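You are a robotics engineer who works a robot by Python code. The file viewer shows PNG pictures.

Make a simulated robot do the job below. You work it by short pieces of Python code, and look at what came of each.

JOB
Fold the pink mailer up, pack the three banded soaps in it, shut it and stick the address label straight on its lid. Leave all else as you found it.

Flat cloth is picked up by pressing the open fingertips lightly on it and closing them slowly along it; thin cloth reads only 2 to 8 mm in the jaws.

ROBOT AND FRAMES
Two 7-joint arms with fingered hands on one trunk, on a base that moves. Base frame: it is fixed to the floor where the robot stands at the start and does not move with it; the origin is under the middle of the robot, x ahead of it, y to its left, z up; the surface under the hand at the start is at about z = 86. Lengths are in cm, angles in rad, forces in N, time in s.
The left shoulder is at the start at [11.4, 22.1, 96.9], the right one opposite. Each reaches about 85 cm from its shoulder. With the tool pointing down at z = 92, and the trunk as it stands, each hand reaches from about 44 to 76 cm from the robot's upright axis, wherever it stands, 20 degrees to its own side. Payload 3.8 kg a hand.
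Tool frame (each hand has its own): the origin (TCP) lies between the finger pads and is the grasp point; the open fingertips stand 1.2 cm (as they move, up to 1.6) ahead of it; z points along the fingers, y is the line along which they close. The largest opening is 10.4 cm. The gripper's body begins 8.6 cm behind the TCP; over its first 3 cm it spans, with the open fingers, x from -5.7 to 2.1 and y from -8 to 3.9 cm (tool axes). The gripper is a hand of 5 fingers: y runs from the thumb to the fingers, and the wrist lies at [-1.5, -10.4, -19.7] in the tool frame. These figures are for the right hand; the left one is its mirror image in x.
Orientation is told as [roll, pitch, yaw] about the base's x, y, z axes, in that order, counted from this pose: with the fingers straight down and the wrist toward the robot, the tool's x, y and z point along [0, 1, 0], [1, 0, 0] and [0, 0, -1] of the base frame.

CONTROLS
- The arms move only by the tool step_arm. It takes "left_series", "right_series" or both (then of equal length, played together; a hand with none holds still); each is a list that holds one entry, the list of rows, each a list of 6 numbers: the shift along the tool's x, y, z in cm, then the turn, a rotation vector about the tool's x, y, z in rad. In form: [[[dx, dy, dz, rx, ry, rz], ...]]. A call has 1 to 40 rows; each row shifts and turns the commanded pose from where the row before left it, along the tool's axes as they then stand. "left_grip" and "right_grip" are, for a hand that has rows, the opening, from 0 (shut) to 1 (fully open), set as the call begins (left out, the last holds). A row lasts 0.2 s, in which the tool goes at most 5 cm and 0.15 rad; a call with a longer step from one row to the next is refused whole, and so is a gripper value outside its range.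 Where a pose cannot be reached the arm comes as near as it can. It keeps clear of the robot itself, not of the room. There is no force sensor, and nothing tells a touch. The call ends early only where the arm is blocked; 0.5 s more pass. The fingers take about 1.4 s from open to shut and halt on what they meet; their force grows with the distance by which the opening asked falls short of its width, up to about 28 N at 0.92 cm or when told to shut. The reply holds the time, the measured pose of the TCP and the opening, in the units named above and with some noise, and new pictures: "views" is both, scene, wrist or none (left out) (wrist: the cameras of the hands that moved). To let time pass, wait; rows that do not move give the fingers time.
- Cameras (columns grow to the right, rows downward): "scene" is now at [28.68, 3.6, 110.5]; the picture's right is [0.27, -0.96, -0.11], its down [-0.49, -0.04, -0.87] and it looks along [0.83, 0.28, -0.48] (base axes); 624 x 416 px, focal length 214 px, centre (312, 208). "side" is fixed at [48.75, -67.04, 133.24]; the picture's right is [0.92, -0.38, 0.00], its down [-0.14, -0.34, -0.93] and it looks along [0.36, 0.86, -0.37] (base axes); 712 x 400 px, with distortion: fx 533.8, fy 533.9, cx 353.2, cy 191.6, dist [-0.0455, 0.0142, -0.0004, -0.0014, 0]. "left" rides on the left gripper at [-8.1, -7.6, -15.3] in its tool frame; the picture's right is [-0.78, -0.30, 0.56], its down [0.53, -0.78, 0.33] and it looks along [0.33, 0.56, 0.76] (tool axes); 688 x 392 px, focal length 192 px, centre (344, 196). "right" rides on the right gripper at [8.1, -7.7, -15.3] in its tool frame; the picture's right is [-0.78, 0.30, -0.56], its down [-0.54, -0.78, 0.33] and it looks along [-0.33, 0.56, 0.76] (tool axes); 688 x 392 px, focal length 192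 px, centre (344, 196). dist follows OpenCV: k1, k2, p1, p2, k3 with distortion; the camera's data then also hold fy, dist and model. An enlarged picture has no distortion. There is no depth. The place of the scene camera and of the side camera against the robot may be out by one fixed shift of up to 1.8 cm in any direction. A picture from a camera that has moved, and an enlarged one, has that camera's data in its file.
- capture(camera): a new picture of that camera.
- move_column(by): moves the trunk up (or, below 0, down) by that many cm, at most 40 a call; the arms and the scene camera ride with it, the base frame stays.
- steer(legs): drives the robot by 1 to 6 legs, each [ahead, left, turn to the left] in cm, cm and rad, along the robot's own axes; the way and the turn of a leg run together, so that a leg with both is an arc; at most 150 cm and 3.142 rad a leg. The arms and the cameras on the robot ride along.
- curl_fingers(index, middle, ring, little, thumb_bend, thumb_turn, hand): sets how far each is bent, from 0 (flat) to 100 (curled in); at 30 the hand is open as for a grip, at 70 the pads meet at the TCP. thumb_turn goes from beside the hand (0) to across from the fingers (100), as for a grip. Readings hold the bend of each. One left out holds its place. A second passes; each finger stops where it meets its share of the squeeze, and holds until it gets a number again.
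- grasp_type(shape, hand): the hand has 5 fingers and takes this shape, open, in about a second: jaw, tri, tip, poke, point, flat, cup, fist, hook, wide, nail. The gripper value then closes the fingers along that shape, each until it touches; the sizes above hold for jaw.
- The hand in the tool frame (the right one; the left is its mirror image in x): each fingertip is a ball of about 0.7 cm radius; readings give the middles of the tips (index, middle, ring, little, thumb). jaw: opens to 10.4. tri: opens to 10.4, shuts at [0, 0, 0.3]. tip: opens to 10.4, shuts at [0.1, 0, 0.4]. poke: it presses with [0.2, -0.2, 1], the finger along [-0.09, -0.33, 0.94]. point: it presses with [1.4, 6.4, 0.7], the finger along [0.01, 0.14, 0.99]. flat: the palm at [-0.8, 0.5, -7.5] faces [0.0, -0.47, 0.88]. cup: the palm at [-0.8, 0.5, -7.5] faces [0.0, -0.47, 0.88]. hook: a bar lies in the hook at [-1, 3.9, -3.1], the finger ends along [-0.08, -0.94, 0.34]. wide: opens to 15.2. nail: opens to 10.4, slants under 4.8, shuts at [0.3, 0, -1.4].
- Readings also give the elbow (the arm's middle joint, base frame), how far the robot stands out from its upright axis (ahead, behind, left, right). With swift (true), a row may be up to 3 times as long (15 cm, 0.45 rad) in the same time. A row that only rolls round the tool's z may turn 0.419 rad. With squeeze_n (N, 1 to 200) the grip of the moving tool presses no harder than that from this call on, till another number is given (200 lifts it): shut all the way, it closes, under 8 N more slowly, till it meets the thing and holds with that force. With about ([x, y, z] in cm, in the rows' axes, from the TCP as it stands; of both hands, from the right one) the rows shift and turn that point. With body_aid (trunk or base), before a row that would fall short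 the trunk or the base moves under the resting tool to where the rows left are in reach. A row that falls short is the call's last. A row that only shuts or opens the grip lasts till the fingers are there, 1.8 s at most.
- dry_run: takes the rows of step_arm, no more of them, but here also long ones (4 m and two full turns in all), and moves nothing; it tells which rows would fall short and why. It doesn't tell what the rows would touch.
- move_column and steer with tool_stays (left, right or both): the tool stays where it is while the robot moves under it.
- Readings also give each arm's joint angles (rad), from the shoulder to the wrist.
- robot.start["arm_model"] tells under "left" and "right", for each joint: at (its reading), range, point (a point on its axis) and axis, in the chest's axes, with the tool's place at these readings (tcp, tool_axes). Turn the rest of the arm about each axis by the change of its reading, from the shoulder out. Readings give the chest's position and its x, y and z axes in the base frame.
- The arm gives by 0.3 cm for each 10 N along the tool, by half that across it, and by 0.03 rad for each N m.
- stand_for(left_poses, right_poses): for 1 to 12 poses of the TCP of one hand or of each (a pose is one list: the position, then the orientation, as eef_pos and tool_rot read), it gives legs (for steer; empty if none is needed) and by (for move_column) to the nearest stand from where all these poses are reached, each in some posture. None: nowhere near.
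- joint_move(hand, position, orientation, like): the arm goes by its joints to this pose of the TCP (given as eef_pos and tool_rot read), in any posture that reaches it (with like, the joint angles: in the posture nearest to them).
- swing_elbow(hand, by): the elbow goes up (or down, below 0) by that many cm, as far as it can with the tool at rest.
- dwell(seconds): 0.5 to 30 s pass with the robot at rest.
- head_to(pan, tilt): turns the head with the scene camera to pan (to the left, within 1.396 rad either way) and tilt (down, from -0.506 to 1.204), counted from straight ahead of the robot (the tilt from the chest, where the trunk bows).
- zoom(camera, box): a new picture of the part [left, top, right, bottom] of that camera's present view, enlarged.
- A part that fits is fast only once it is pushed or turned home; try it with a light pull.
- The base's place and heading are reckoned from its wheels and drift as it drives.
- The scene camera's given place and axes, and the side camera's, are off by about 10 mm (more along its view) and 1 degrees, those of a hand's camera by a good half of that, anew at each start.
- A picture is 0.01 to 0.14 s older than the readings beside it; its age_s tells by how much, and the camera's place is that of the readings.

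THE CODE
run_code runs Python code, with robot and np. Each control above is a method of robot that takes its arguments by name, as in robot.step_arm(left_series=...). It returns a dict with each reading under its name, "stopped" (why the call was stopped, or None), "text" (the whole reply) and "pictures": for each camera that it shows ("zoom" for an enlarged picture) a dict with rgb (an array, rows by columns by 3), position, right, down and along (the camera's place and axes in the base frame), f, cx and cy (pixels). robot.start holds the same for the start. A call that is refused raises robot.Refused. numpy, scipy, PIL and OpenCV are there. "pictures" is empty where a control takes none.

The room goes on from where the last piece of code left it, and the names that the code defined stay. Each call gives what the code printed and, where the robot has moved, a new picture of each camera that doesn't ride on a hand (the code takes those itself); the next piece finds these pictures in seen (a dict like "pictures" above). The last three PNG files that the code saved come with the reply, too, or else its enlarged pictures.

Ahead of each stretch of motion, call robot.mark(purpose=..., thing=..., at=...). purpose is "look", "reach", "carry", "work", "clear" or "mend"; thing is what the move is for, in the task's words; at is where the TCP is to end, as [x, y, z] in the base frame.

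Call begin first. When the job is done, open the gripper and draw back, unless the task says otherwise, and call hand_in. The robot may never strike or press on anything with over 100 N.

Request:
begin()

```text
The code runs in /workdir/runs/start0.
time: 0.0
left_eef_pos: [36.37, 41.64, 102.57]
left_tool_rot: [0.0, -0.001, -0.001]
left_finger_gap: 10.39
left_shape: jaw
left_bend: [30.0, 30.0, 30.0, 30.0, 30.0, 97.0]
left_fingertips: [[-0.66, 5.86, 0.35], [1.08, 5.9, 0.39], [2.77, 5.99, -0.02], [4.31, 5.69, -1.87], [-0.06, -5.85, 0.23]]
left_joint angles: [0.187, 1.372, 1.279, 2.101, 1.677, -2.011, 0.377]
left_elbow: [12.07, 51.14, 93.97]
right_eef_pos: [60.18, -2.03, 114.08]
right_tool_rot: [0.0, 0.001, 0.0]
right_finger_gap: 10.37
right_shape: jaw
right_bend: [30.0, 30.0, 30.0, 30.0, 30.0, 97.0]
right_fingertips: [[0.6, 5.77, 0.28], [-1.15, 5.89, 0.46], [-2.78, 5.89, -0.04], [-4.33, 5.7, -1.95], [0.07, -5.89, 0.13]]
right_joint angles: [2.473, 0.182, -1.14, 1.075, -1.88, 1.868, -2.32]
right_elbow: [36.24, -24.68, 112.55]
trunk travel left (down, up): [-7.5, 38.1]
robot x, y, heading: [0.0, 0.11, -0.005]
stands out: [67.7, 31.6, 57.6, 32.6]
chest position: [7.82, 0.0, 98.32]
chest axes: [[0.9295, 0.0, -0.3689], [0.0, 1.0, -0.0001], [0.3689, 0.0001, 0.9295]]
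head pan, tilt: [0.291, 0.143]
at 0 s; pictures: scene, side
```

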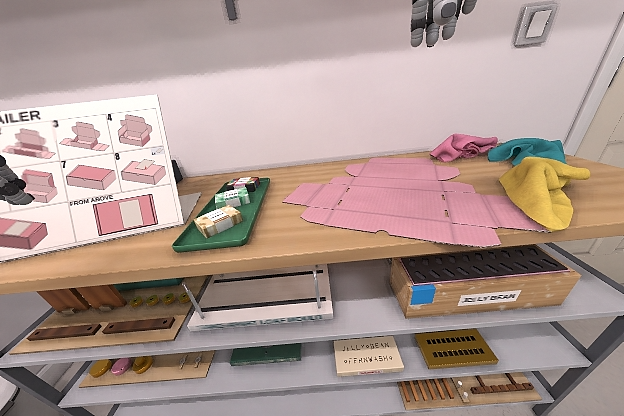

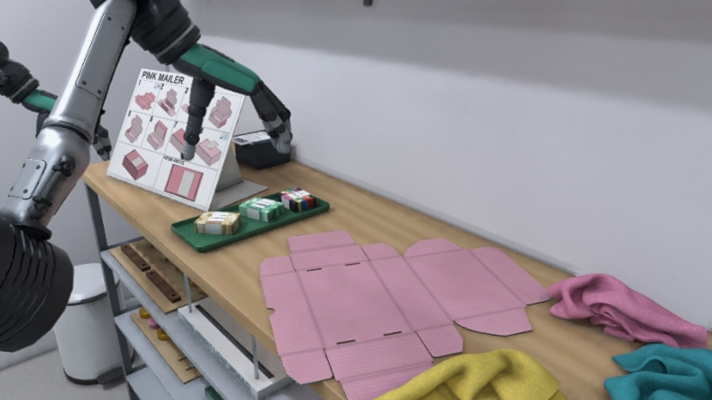

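```python
import numpy as np
from PIL import Image
print(robot.start.keys())
print(robot.start["arm_model"])
for k,v in robot.start["pictures"].items():
    print(k,{a:b for a,b in v.items() if a!='rgb'})
r=robot.zoom(camera="side",box=[95,60,255,215])
Image.fromarray(r["pictures"]["zoom"]["rgb"]).save("a.png")
print(r["text"])
r=robot.zoom(camera="scene",box=[0,90,200,270])
Image.fromarray(r["pictures"]["zoom"]["rgb"]).save("b.png")
r=robot.zoom(camera="scene",box=[270,120,580,270])
Image.fromarray(r["pictures"]["zoom"]["rgb"]).save("c.png")
```

```text
dict_keys(['stopped', 'text', 'time', 'left_eef_pos', 'left_tool_rot', 'left_finger_gap', 'left_shape', 'left_bend', 'left_fingertips', 'left_joint angles', 'left_elbow', 'right_eef_pos', 'right_tool_rot', 'right_finger_gap', 'right_shape', 'right_bend', 'right_fingertips', 'right_joint angles', 'right_elbow', 'trunk travel left (down, up)', 'robot x, y, heading', 'stands out', 'chest position', 'chest axes', 'head pan, tilt', 'pictures', 'arm_model'])
{'left': {'at': [0.18675, 1.37113, 1.27863, 2.10207, 1.67691, -2.0101, 0.37664], 'range': [[-1.15192, 2.96706], [-0.40143, 2.56563], [-2.56563, 2.56563], [0.03491, 2.51327], [-2.86234, 2.86234], [-2.00713, 2.00713], [-3.00197, 3.00197]], 'point': [[3.96, 15.2, 0.02], [3.96, 22.1, 0.02], [4.28, 30.69, -1.69], [5.36, 51.28, -2.78], [6.4, 50.57, 8.05], [8.06, 43.14, 29.01], [12.76, 43.15, 26.15]], 'axis': [[0.0, -1.0, -0.0001], [0.9826, 0.0, 0.186], [-0.0368, -0.9802, 0.1947], [0.9934, -0.0571, -0.0993], [-0.0748, 0.333, -0.94], [-0.1914, -0.9299, -0.3142], [-0.854, -0.0001, 0.5203]], 'slides': [False, False, False, False, False, False, False], 'tcp': [25.05, 41.65, 14.53], 'tool_axes': [[0.0, 1.0, 0.0002], [0.9295, -0.0001, 0.3689], [0.3689, 0.0001, -0.9295]]}, 'right': {'at':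 [2.47366, 0.18151, -1.13935, 1.07565, -1.88024, 1.86715, -2.31989], 'range': [[-1.15192, 2.96706], [-0.40143, 2.56563], [-2.56563, 2.56563], [0.03491, 2.51327], [-2.86234, 2.86234], [-2.00713, 2.00713], [-3.00197, 3.00197]], 'point': [[3.96, -15.22, 0.01], [3.96, -22.12, 0.01], [9.3, -23.7, 6.78], [21.07, -24.75, 23.71], [23.92, -19.13, 32.61], [25.92, -3.51, 48.41], [30.61, -3.51, 45.54]], 'axis': [[0.0, -1.0, -0.0001], [0.7853, 0.0001, -0.6191], [0.609, -0.1806, 0.7724], [-0.7601, -0.4114, 0.5031], [0.0897, 0.7003, 0.7082], [-0.3816, 0.681, -0.6251], [0.8537, 0.0003, -0.5208]], 'slides': [False, False, False, False, False, False, False], 'tcp': [42.89, -2.0, 33.92], 'tool_axes': [[-0.0002, 1.0, 0.0001], [0.9297, 0.0002, 0.3683], [0.3683, 0.0002, -0.9297]]}}
scene {'position': array([ 28.68,   3.6 , 110.5 ]), 'right': array([ 0.2664, -0.9581, -0.1056]), 'down': array([-0.4926, -0.0411, -0.8693]), 'along': array([ 0.8285,  0.2836, -0.4829]), 'f': 213.9, 'cx': 312.0, 'cy': 208.0, 'age_s': 0.044}
right {'position': array([ 52.4 ,   6.35, 129.39]), 'right': array([ 0.2959, -0.7767,  0.5559]), 'down': array([-0.7776, -0.5339, -0.3321]), 'along': array([ 0.5547, -0.334 , -0.762 ]), 'f': 191.7, 'cx': 344.0, 'cy': 196.0, 'age_s': 0.026}
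left {'position': array([ 28.87,  33.68, 117.95]), 'right': array([-0.2956, -0.7757, -0.5577]), 'down': array([-0.7768,  0.5349, -0.3322]), 'along': array([ 0.556 ,  0.335 , -0.7607]), 'f': 191.7, 'cx': 344.0, 'cy': 196.0, 'age_s': 0.023}
side {'position': array([ 48.75, -67.04, 133.24]), 'right': array([ 0.9239, -0.3826,  0.    ]), 'down': array([-0.1408, -0.34  , -0.9298]), 'along': array([ 0.3558,  0.8591, -0.368 ]), 'f': 533.8, 'cx': 353.2, 'cy': 191.6, 'fy': 533.9, 'dist': array([-0.0455,  0.0142, -0.0004, -0.0014,  0.    ]), 'model': 'radial', 'age_s': 0.064}
2.54 times; it has an f, cx and cy of its own
at 0 s; pictures: a.png, b.png, c.png
```

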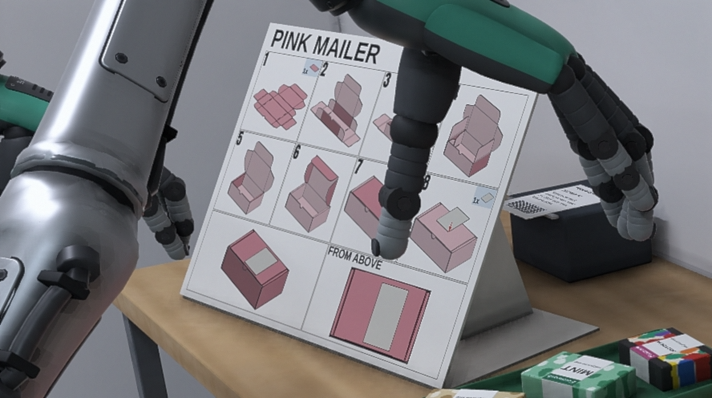

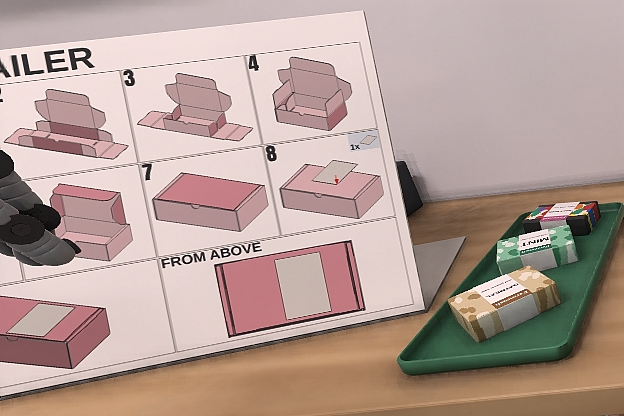

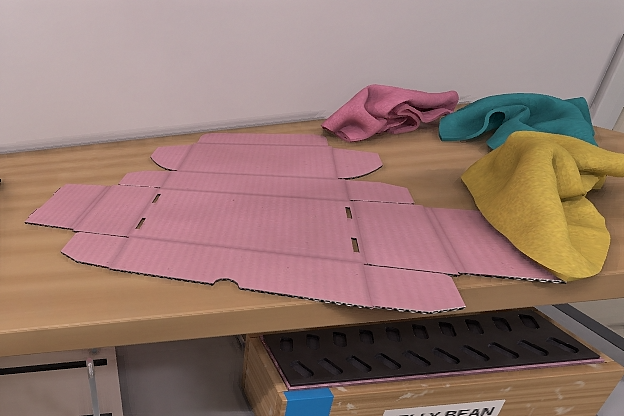

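```python
def Z(cam,box,name,scale=1):
    r=robot.zoom(camera=cam,box=box)
    p=r["pictures"]["zoom"]
    im=Image.fromarray(p["rgb"])
    if scale!=1: im=im.resize((int(im.width*scale),int(im.height*scale)),Image.LANCZOS)
    im.save(name)
    return p
Z("side",[125,70,190,140],"a.png",1.5)
Z("side",[170,75,240,140],"b.png",1.5)
Z("side",[225,120,305,180],"c.png",1.5)
```

```text
at 0 s; pictures: a.png, b.png, c.png
```

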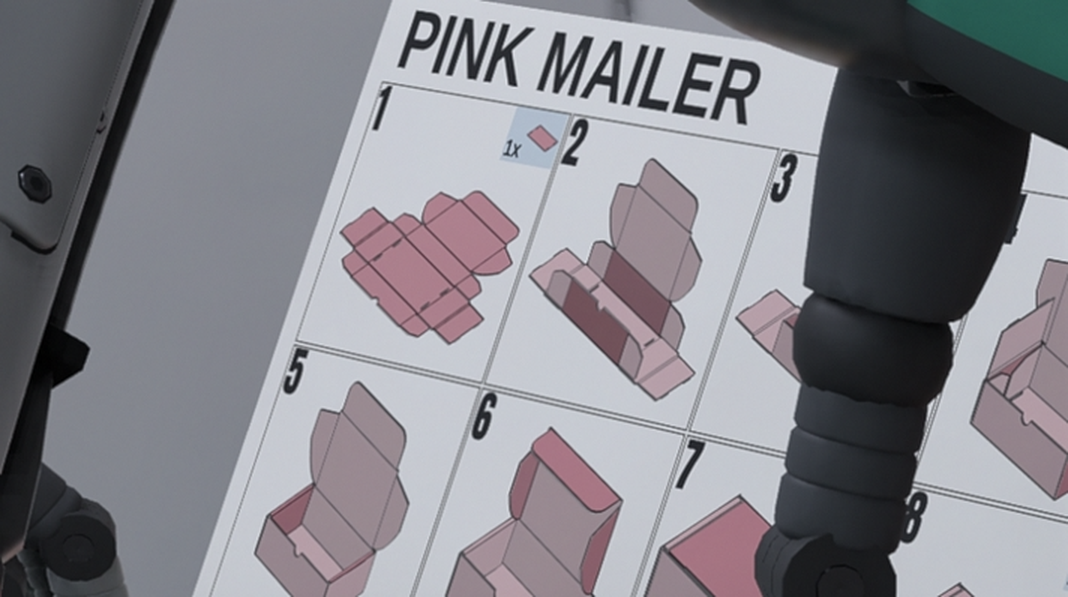

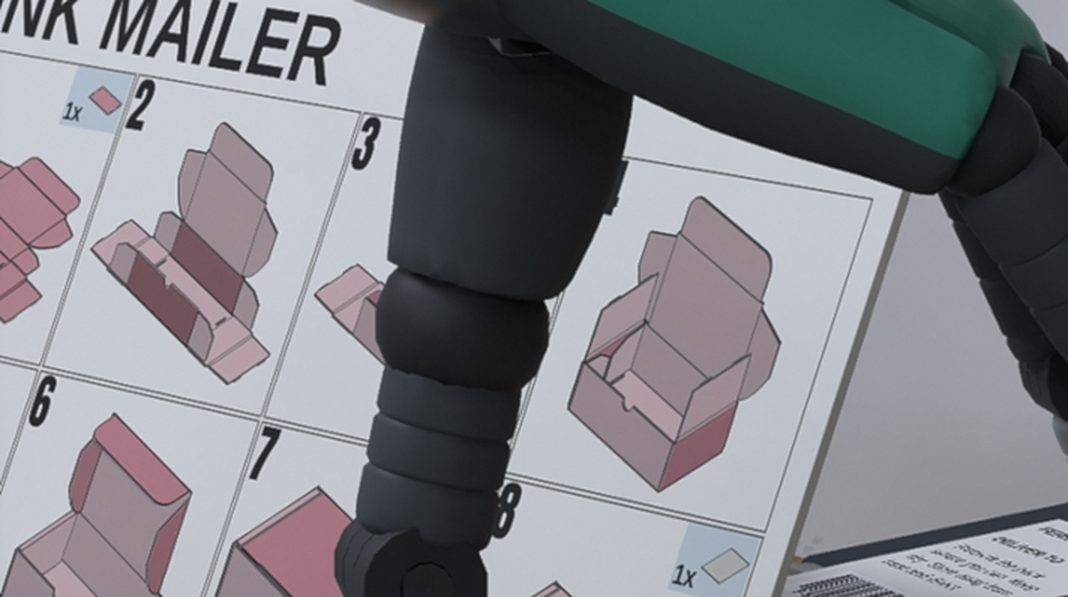

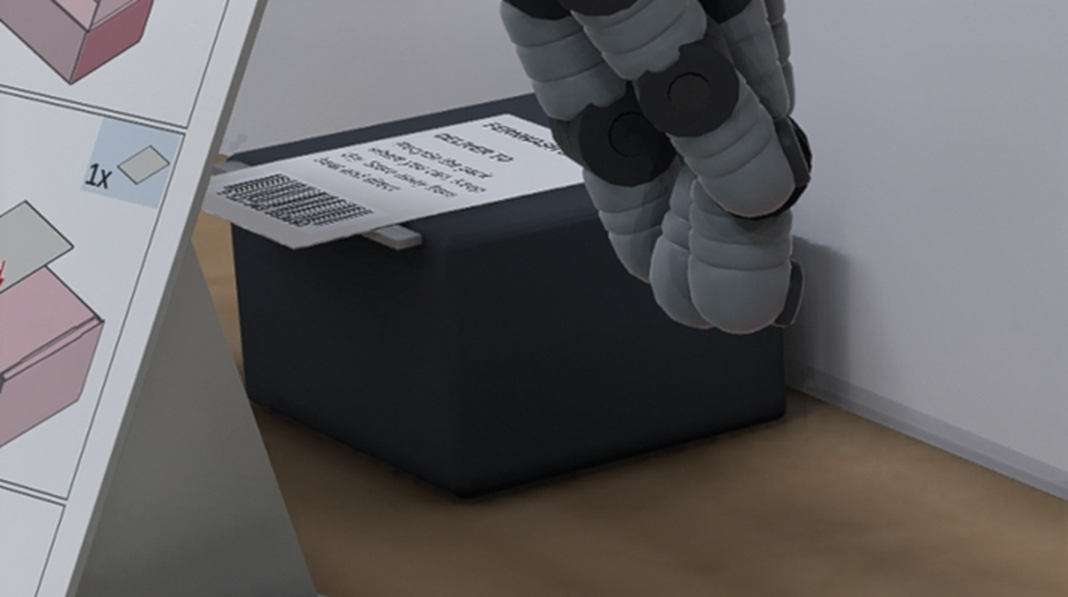

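```python
for c,n in (("left","a.png"),("right","b.png")):
    p=robot.capture(camera=c)["pictures"][c]
    im=Image.fromarray(p["rgb"]); im.resize((im.width*2,im.height*2),Image.LANCZOS).save(n)
Z("scene",[0,110,110,205],"c.png",1.8)
```

```text
at 0 s; pictures: a.png, b.png, c.png
```

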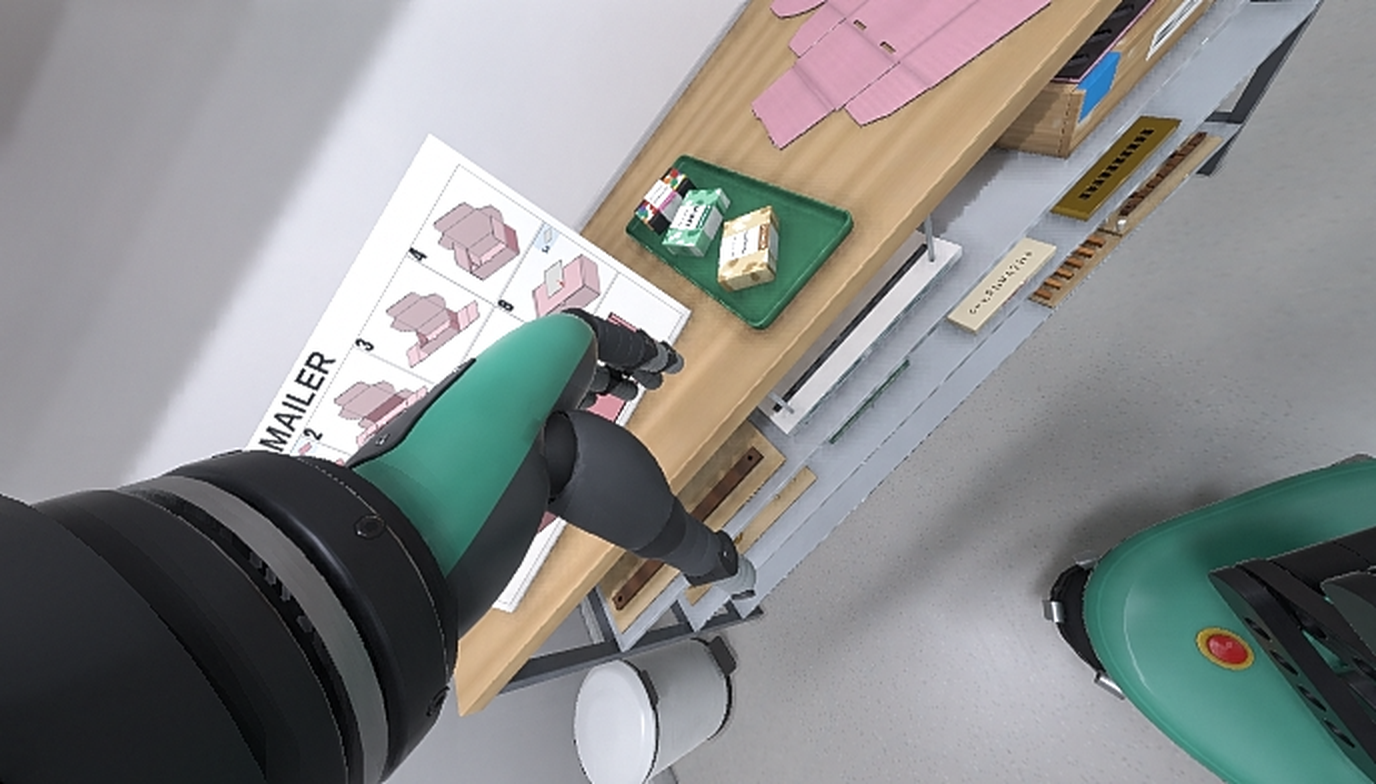

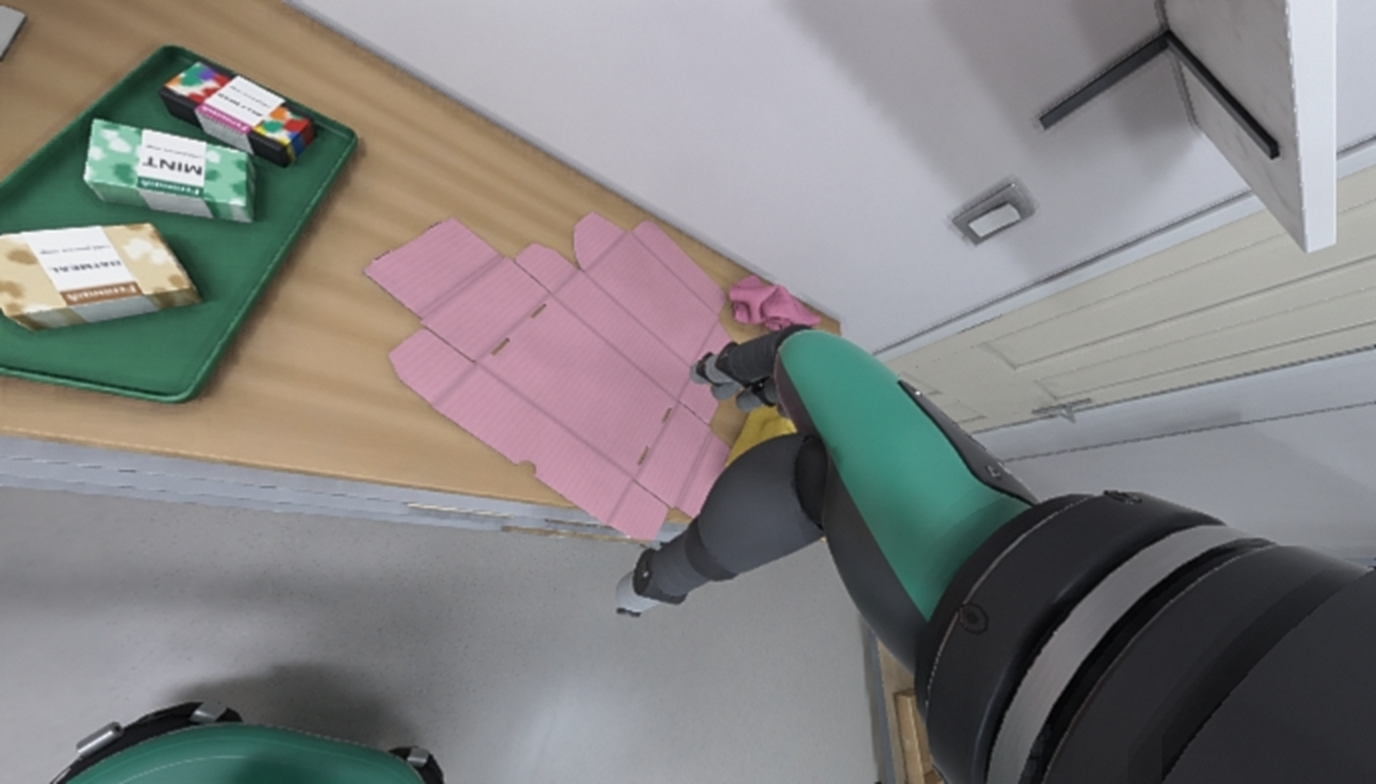

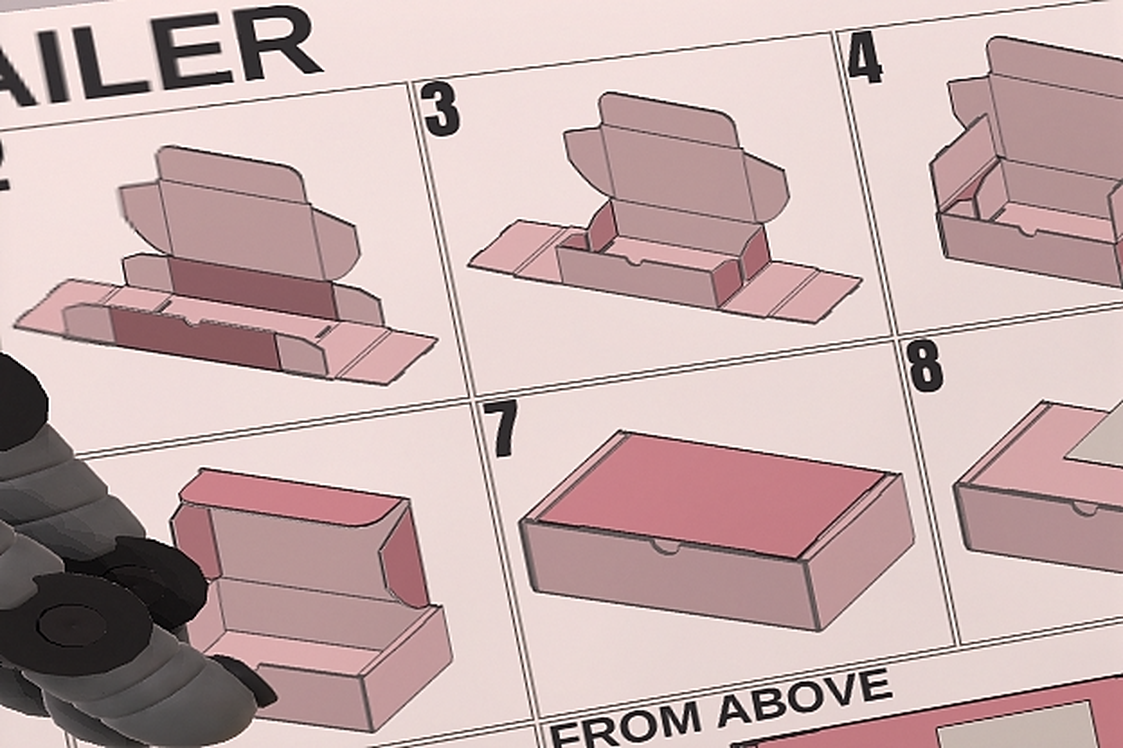

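```python
import cv2, pickle
from scipy.spatial.transform import Rotation as Rot
def proj(p,P):
    P=np.asarray(P,float); d=P-p["position"]
    x=d@p["right"]; y=d@p["down"]; z=d@p["along"]
    z=np.where(np.abs(z)<1e-6,1e-6,z)
    u=x/z; v=y/z
    if p.get("dist") is not None:
        k1,k2,p1,p2,k3=p["dist"]; r2=u*u+v*v
        g=1+k1*r2+k2*r2*r2+k3*r2**3
        u,v=u*g+2*p1*u*v+p2*(r2+2*u*u), v*g+p1*(r2+2*v*v)+2*p2*u*v
    return np.stack([p["cx"]+p["f"]*u, p["cy"]+p.get("fy",p["f"])*v],-1)
def ray(p,uv):
    u=(uv[0]-p["cx"])/p["f"]; v=(uv[1]-p["cy"])/p.get("fy",p["f"])
    if p.get("dist") is not None:
        K=np.eye(3)
        u,v=cv2.undistortPoints(np.array([[[u,v]]],float),K,np.array(p["dist"],float))[0,0]
    d=p["right"]*u+p["down"]*v+p["along"]
    return d/np.linalg.norm(d)
def onz(p,uv,z):
    d=ray(p,uv); t=(z-p["position"][2])/d[2]
    return p["position"]+t*d
def tri(obs):
    A=np.zeros((3,3));b=np.zeros(3)
    for p,uv in obs:
        d=ray(p,uv);M=np.eye(3)-np.outer(d,d);A+=M;b+=M@p["position"]
    X=np.linalg.solve(A,b)
    return X,[float(np.linalg.norm(np.cross(X-p["position"],ray(p,uv)))) for p,uv in obs]
def ortho(p,z,xr,yr,s=16,grid=5):
    # image: up = +x, left = +y
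    xs=np.arange(xr[1],xr[0],-1/s); ys=np.arange(yr[1],yr[0],-1/s)
    X,Y=np.meshgrid(xs,ys,indexing='ij')
    P=np.stack([X,Y,np.full_like(X,z)],-1)
    uv=proj(p,P).astype(np.float32)
    behind=((P-p["position"])@p["along"])<=0
    uv[behind]=-100
    im=cv2.remap(np.ascontiguousarray(p["rgb"]),uv[...,0]-0.5,uv[...,1]-0.5,cv2.INTER_CUBIC)
    if grid:
        for x in range(int(np.ceil(xr[0]/grid)*grid),int(xr[1])+1,grid):
            r=int((xr[1]-x)*s); 
            cv2.line(im,(0,r),(12,r),(255,255,0),1); cv2.putText(im,str(x),(14,r+4),0,0.45,(255,255,0),1)
            for y in range(int(np.ceil(yr[0]/grid)*grid),int(yr[1])+1,grid):
                c=int((yr[1]-y)*s); cv2.drawMarker(im,(c,r),(0,0,255),cv2.MARKER_CROSS,5,1)
        for y in range(int(np.ceil(yr[0]/grid)*grid),int(yr[1])+1,grid):
            c=int((yr[1]-y)*s); cv2.putText(im,str(y),(c-10,14),0,0.45,(255,255,0),1)
    return im
def save(im,n): Image.fromarray(im).save(n)
zs=robot.zoom(camera="side",box=[240,190,600,400])["pictures"]["zoom"]
zc=robot.zoom(camera="scene",box=[270,120,580,270])["pictures"]["zoom"]
zr=robot.zoom(camera="right",box=[160,80,420,290])["pictures"]["zoom"]
for p,n in ((zs,"a.png"),(zc,"b.png"),(zr,"c.png")):
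    print({a:b for a,b in p.items() if a!='rgb'},p["rgb"].shape)
    save(ortho(p,86.3,(40,95),(-40,25)),n)
```

```text
{'position': array([ 48.75, -67.04, 133.24]), 'right': array([ 0.9239, -0.3826,  0.    ]), 'down': array([-0.1408, -0.34  , -0.9298]), 'along': array([ 0.3558,  0.8591, -0.368 ]), 'f': 994.0, 'cx': 228.1, 'cy': 2.8, 'age_s': 0.064} (398, 712, 3)
{'position': array([ 28.68,   3.6 , 110.5 ]), 'right': array([ 0.2664, -0.9581, -0.1056]), 'down': array([-0.4926, -0.0411, -0.8693]), 'along': array([ 0.8285,  0.2836, -0.4829]), 'f': 430.6, 'cx': 84.5, 'cy': 234.2, 'age_s': 0.044} (416, 624, 3)
{'position': array([ 52.4 ,   6.35, 129.39]), 'right': array([ 0.2959, -0.7767,  0.5559]), 'down': array([-0.7776, -0.5339, -0.3321]), 'along': array([ 0.5547, -0.334 , -0.762 ]), 'f': 357.9, 'cx': 444.8, 'cy': 216.5, 'age_s': 0.026} (392, 688, 3)
at 0 s; pictures: a.png, b.png, c.png
```

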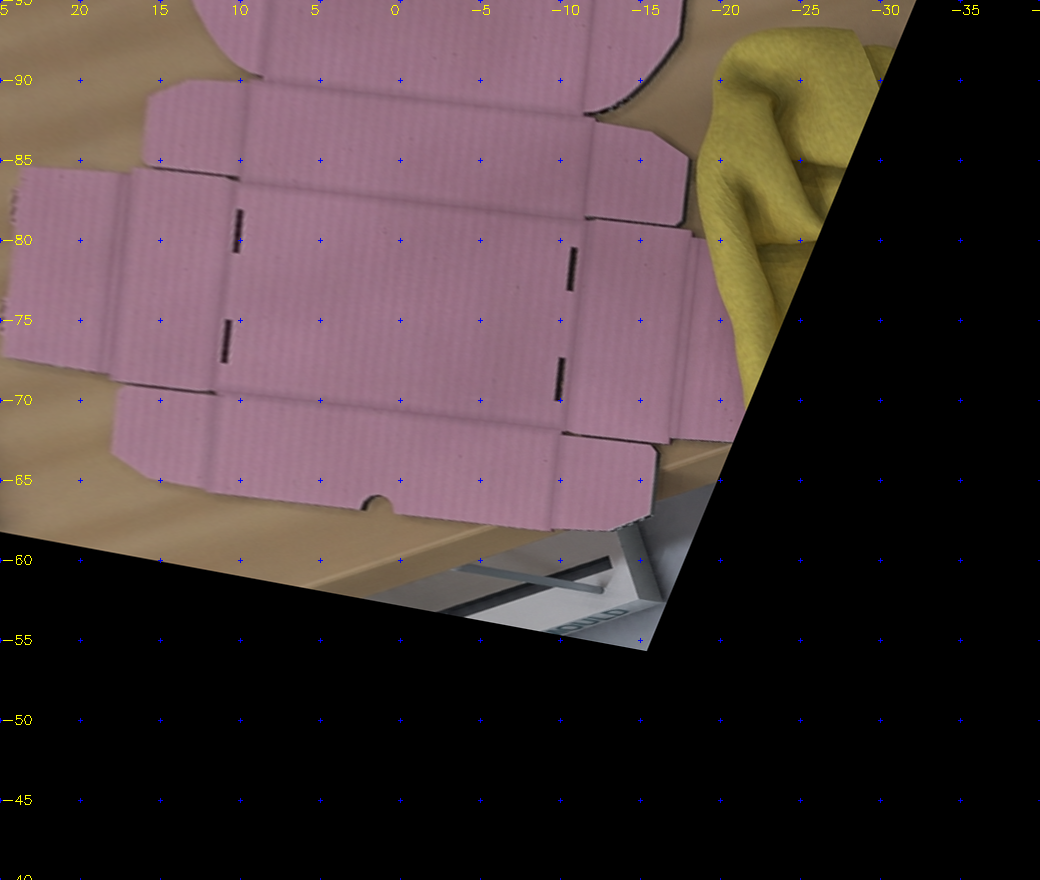

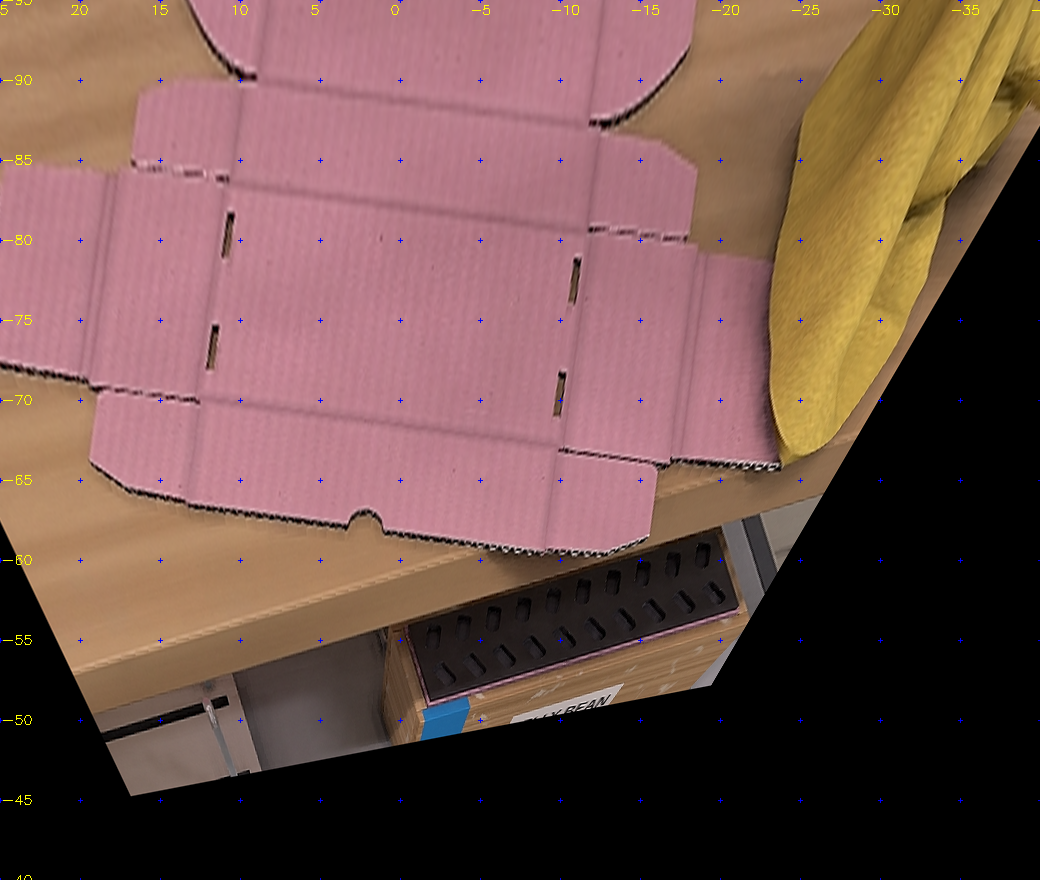

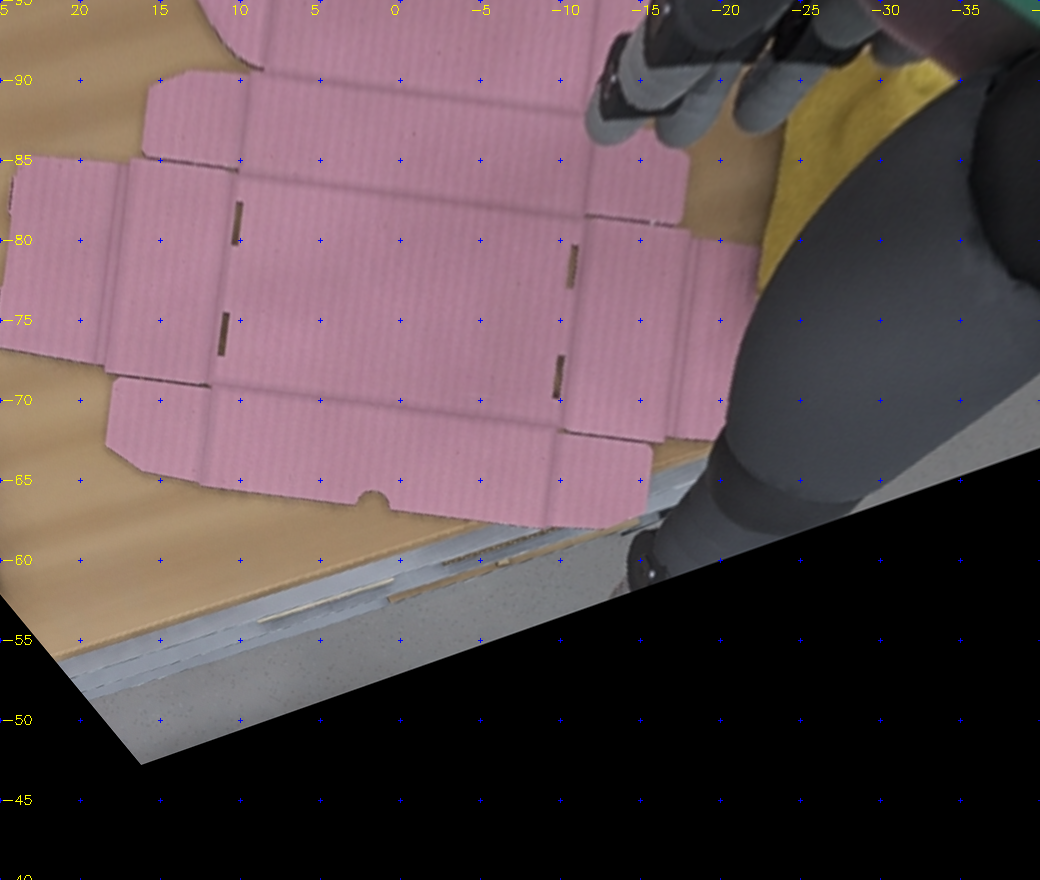

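```python
P0={c:robot.capture(camera=c)["pictures"][c] for c in ("side","scene","left","right")}
save(ortho(P0["side"],86.3,(30,125),(-55,90),s=9,grid=10),"a.png")
save(ortho(P0["scene"],86.3,(30,125),(-55,90),s=9,grid=10),"b.png")
save(ortho(P0["right"],86.3,(30,125),(-55,90),s=9,grid=10),"c.png")
```

```text
at 0 s; pictures: a.png, b.png, c.png
```

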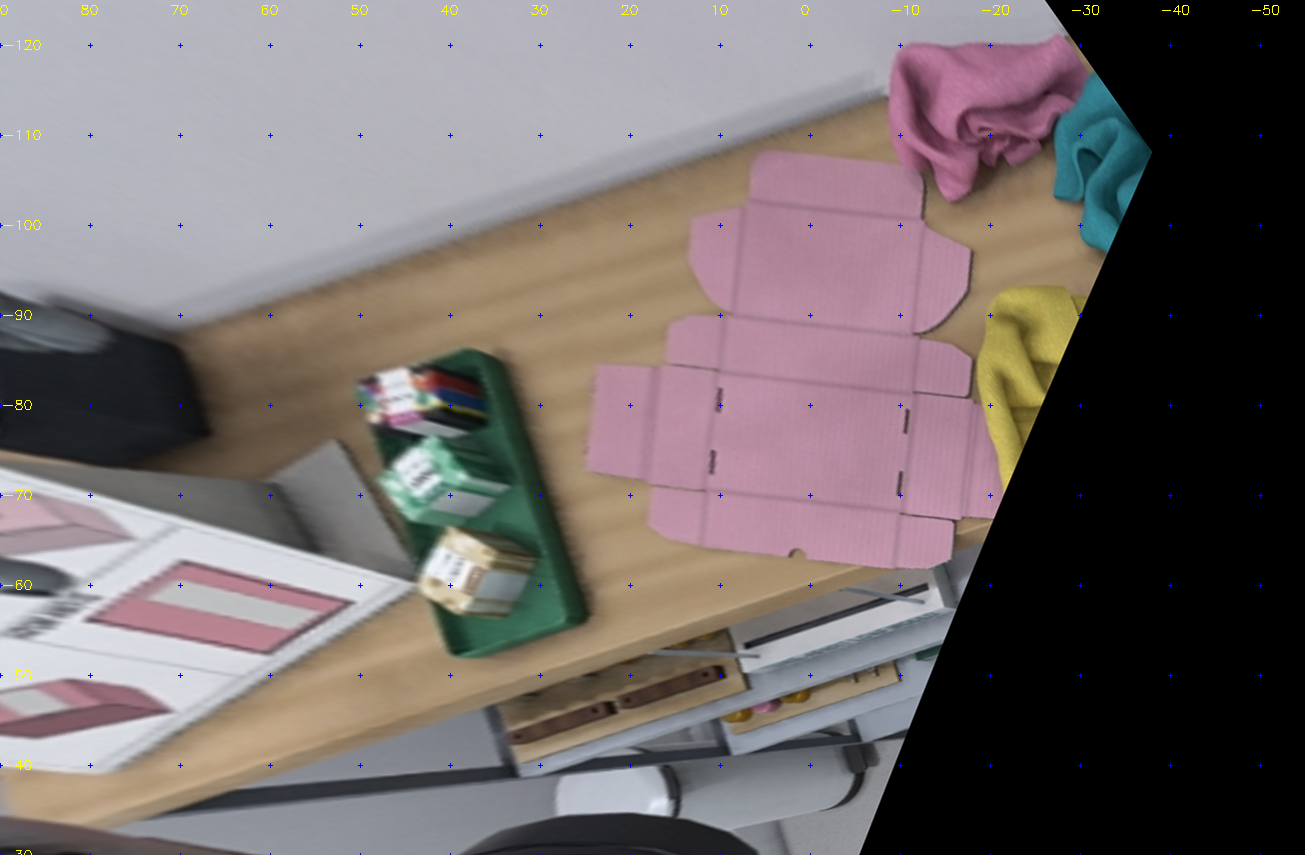

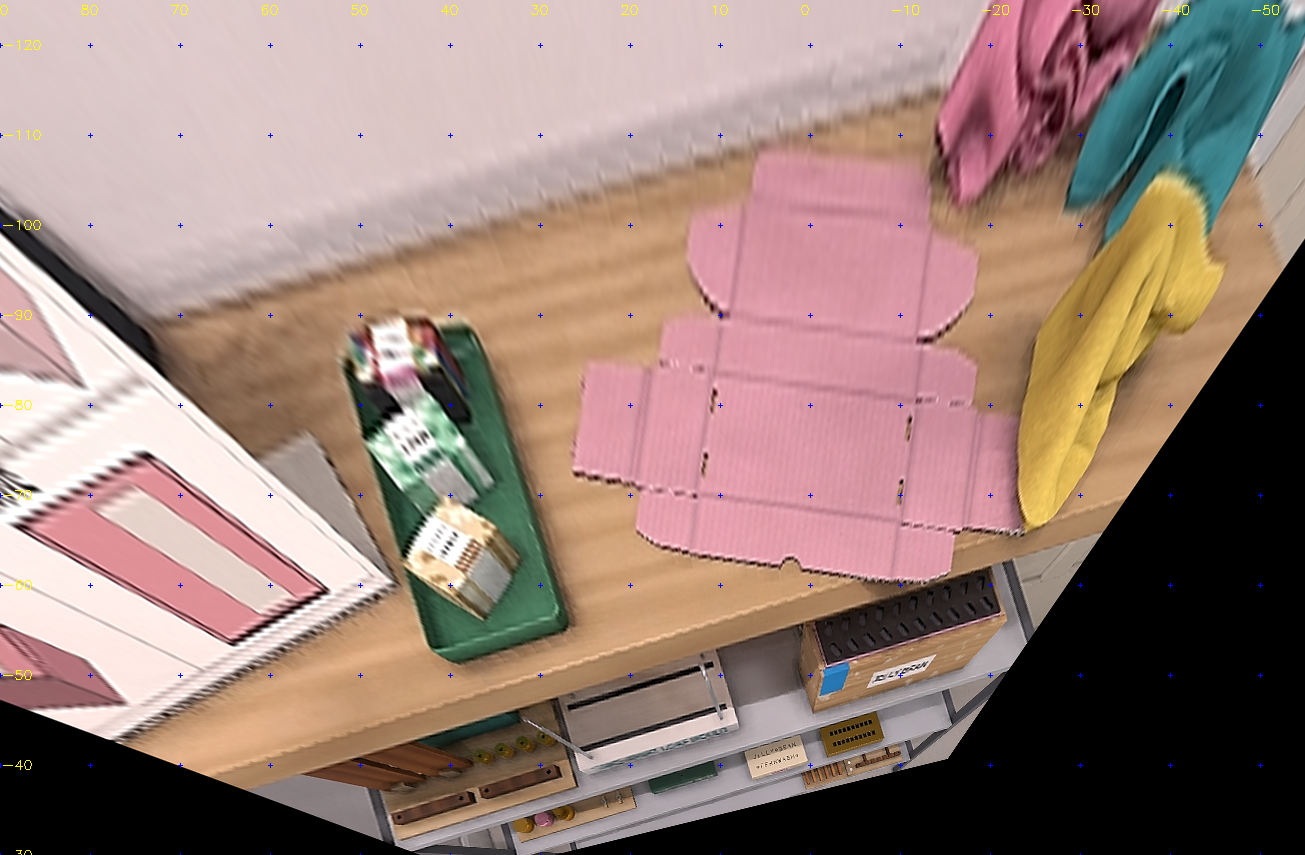

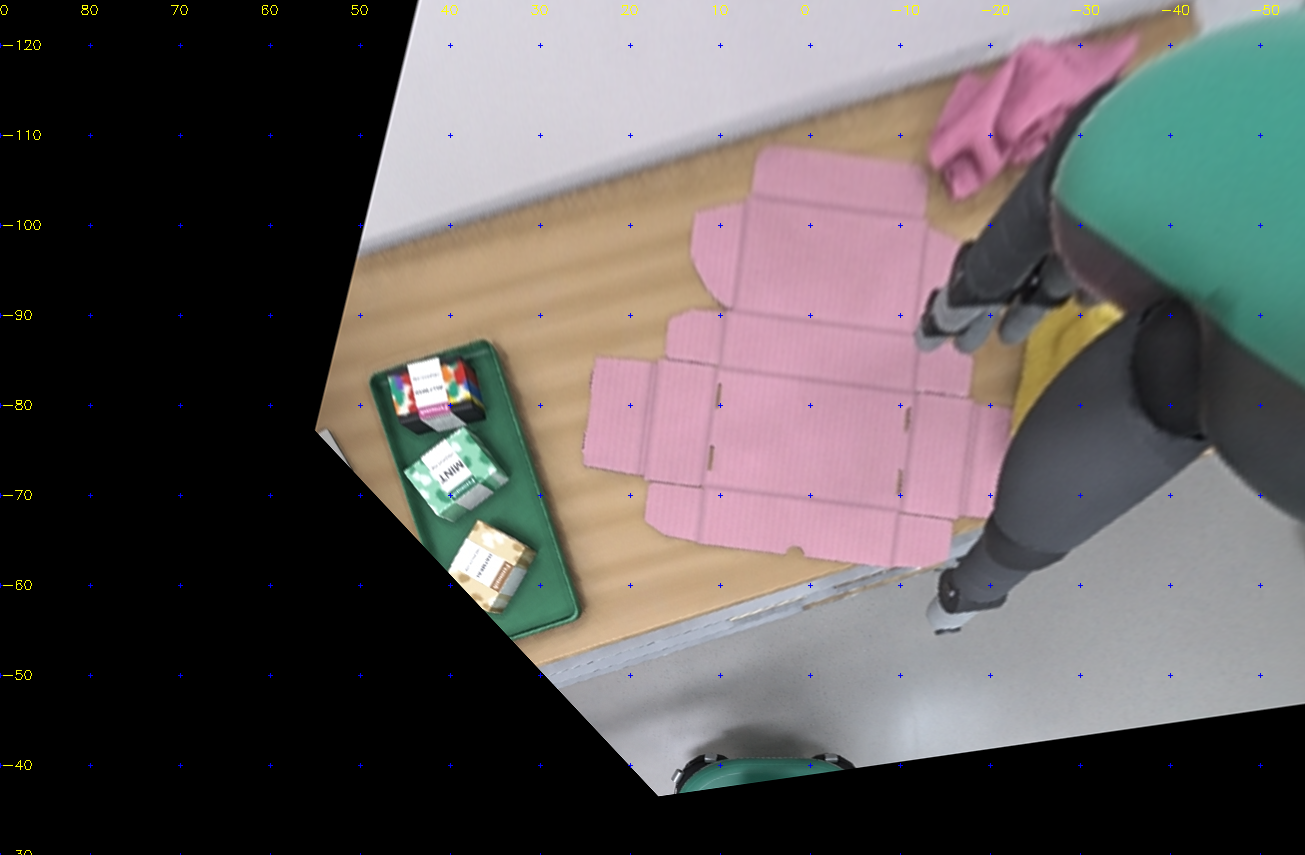

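```python
Z("scene",[470,165,580,250],"a.png",2)
Z("scene",[275,175,385,245],"b.png",2)
Z("side",[430,290,560,380],"c.png",1.8)
```

```text
at 0 s; pictures: a.png, b.png, c.png
```

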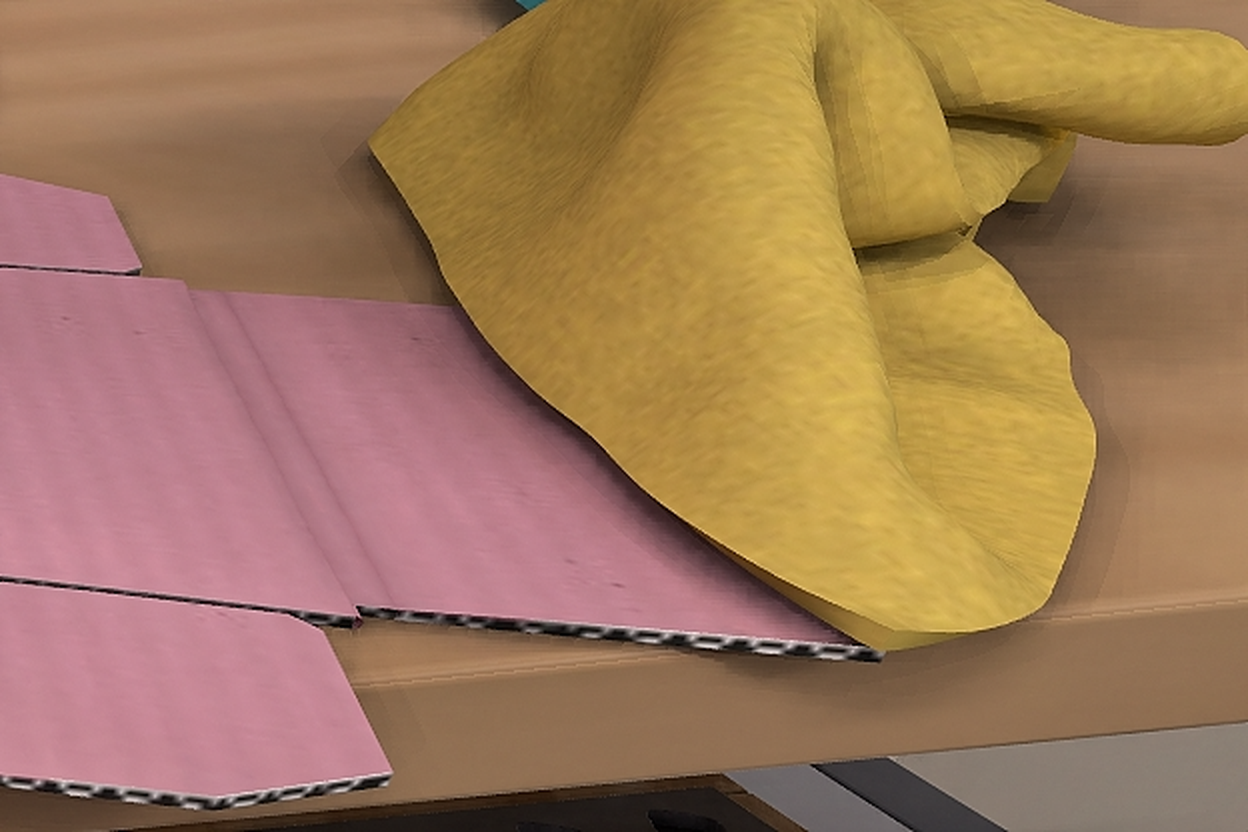

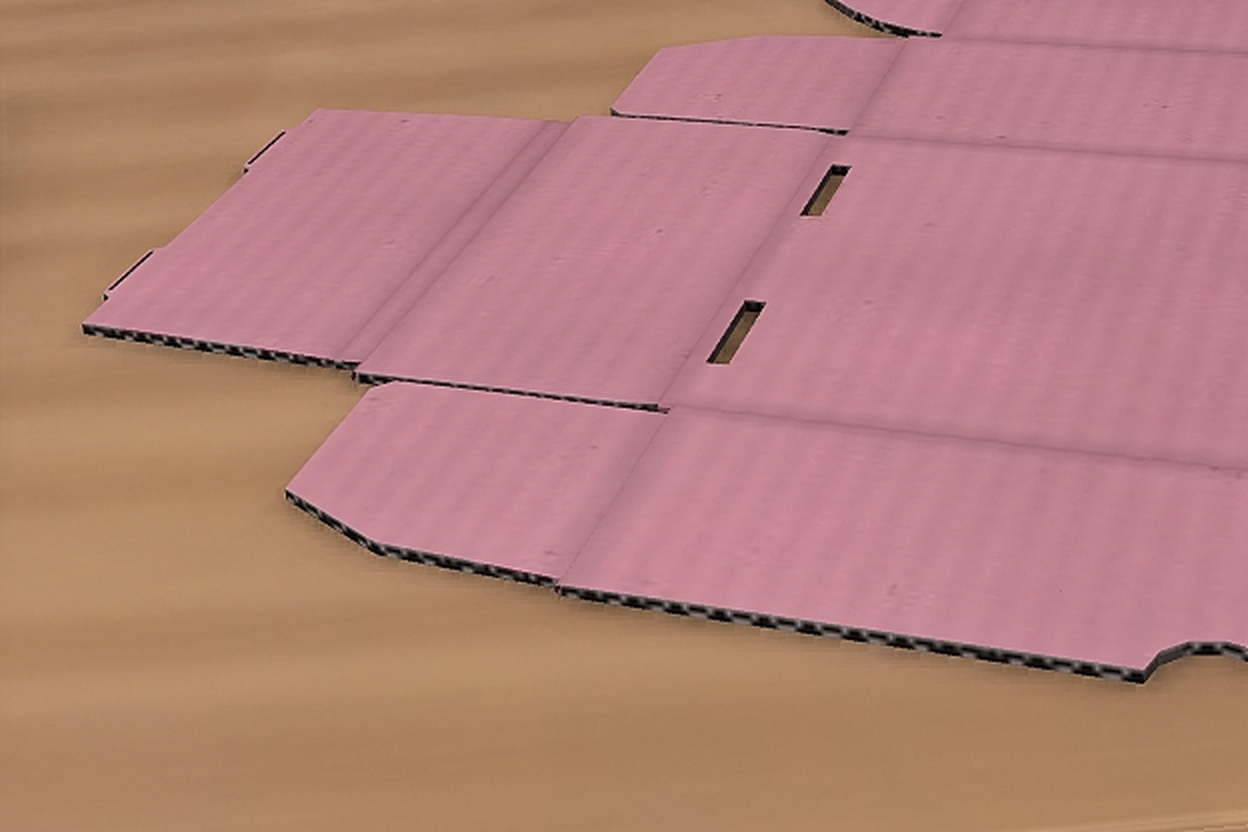

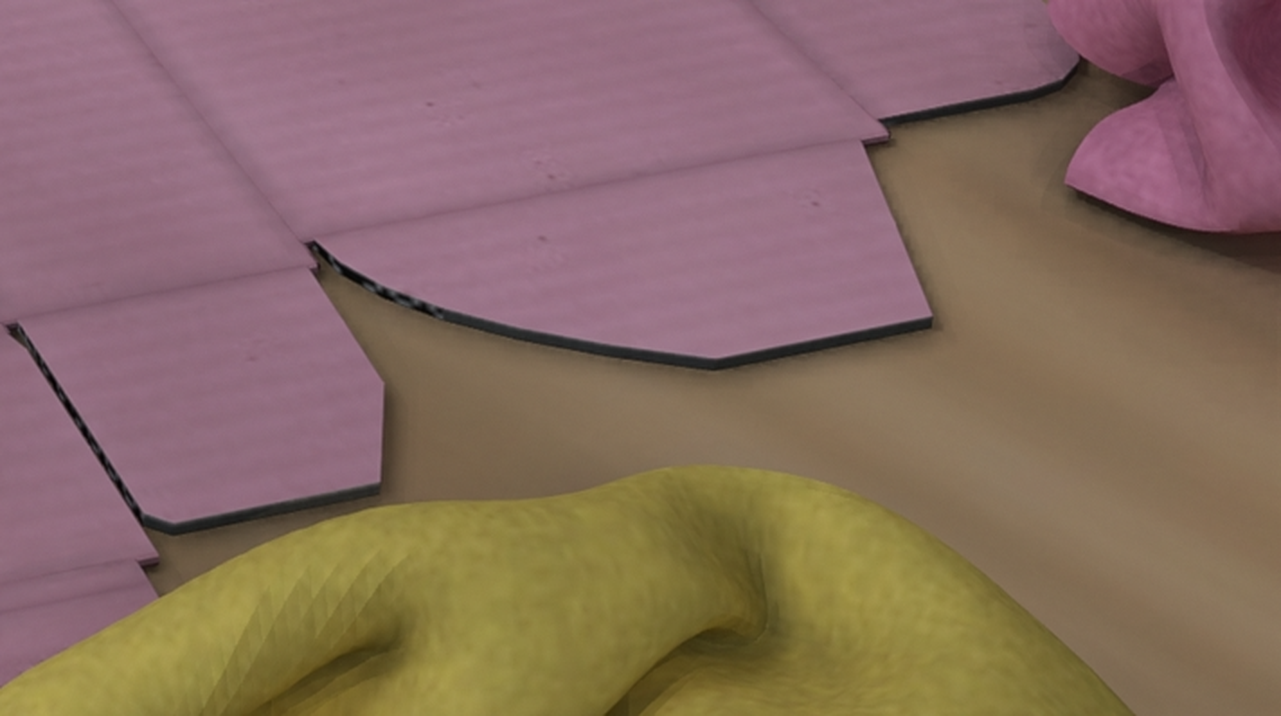

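```python
Z("side",[245,290,375,400],"a.png",1.8)
Z("side",[160,90,310,175],"b.png",1.8)
Z("scene",[400,0,490,55],"c.png",1.8)
```

```text
at 0 s; pictures: a.png, b.png, c.png
```

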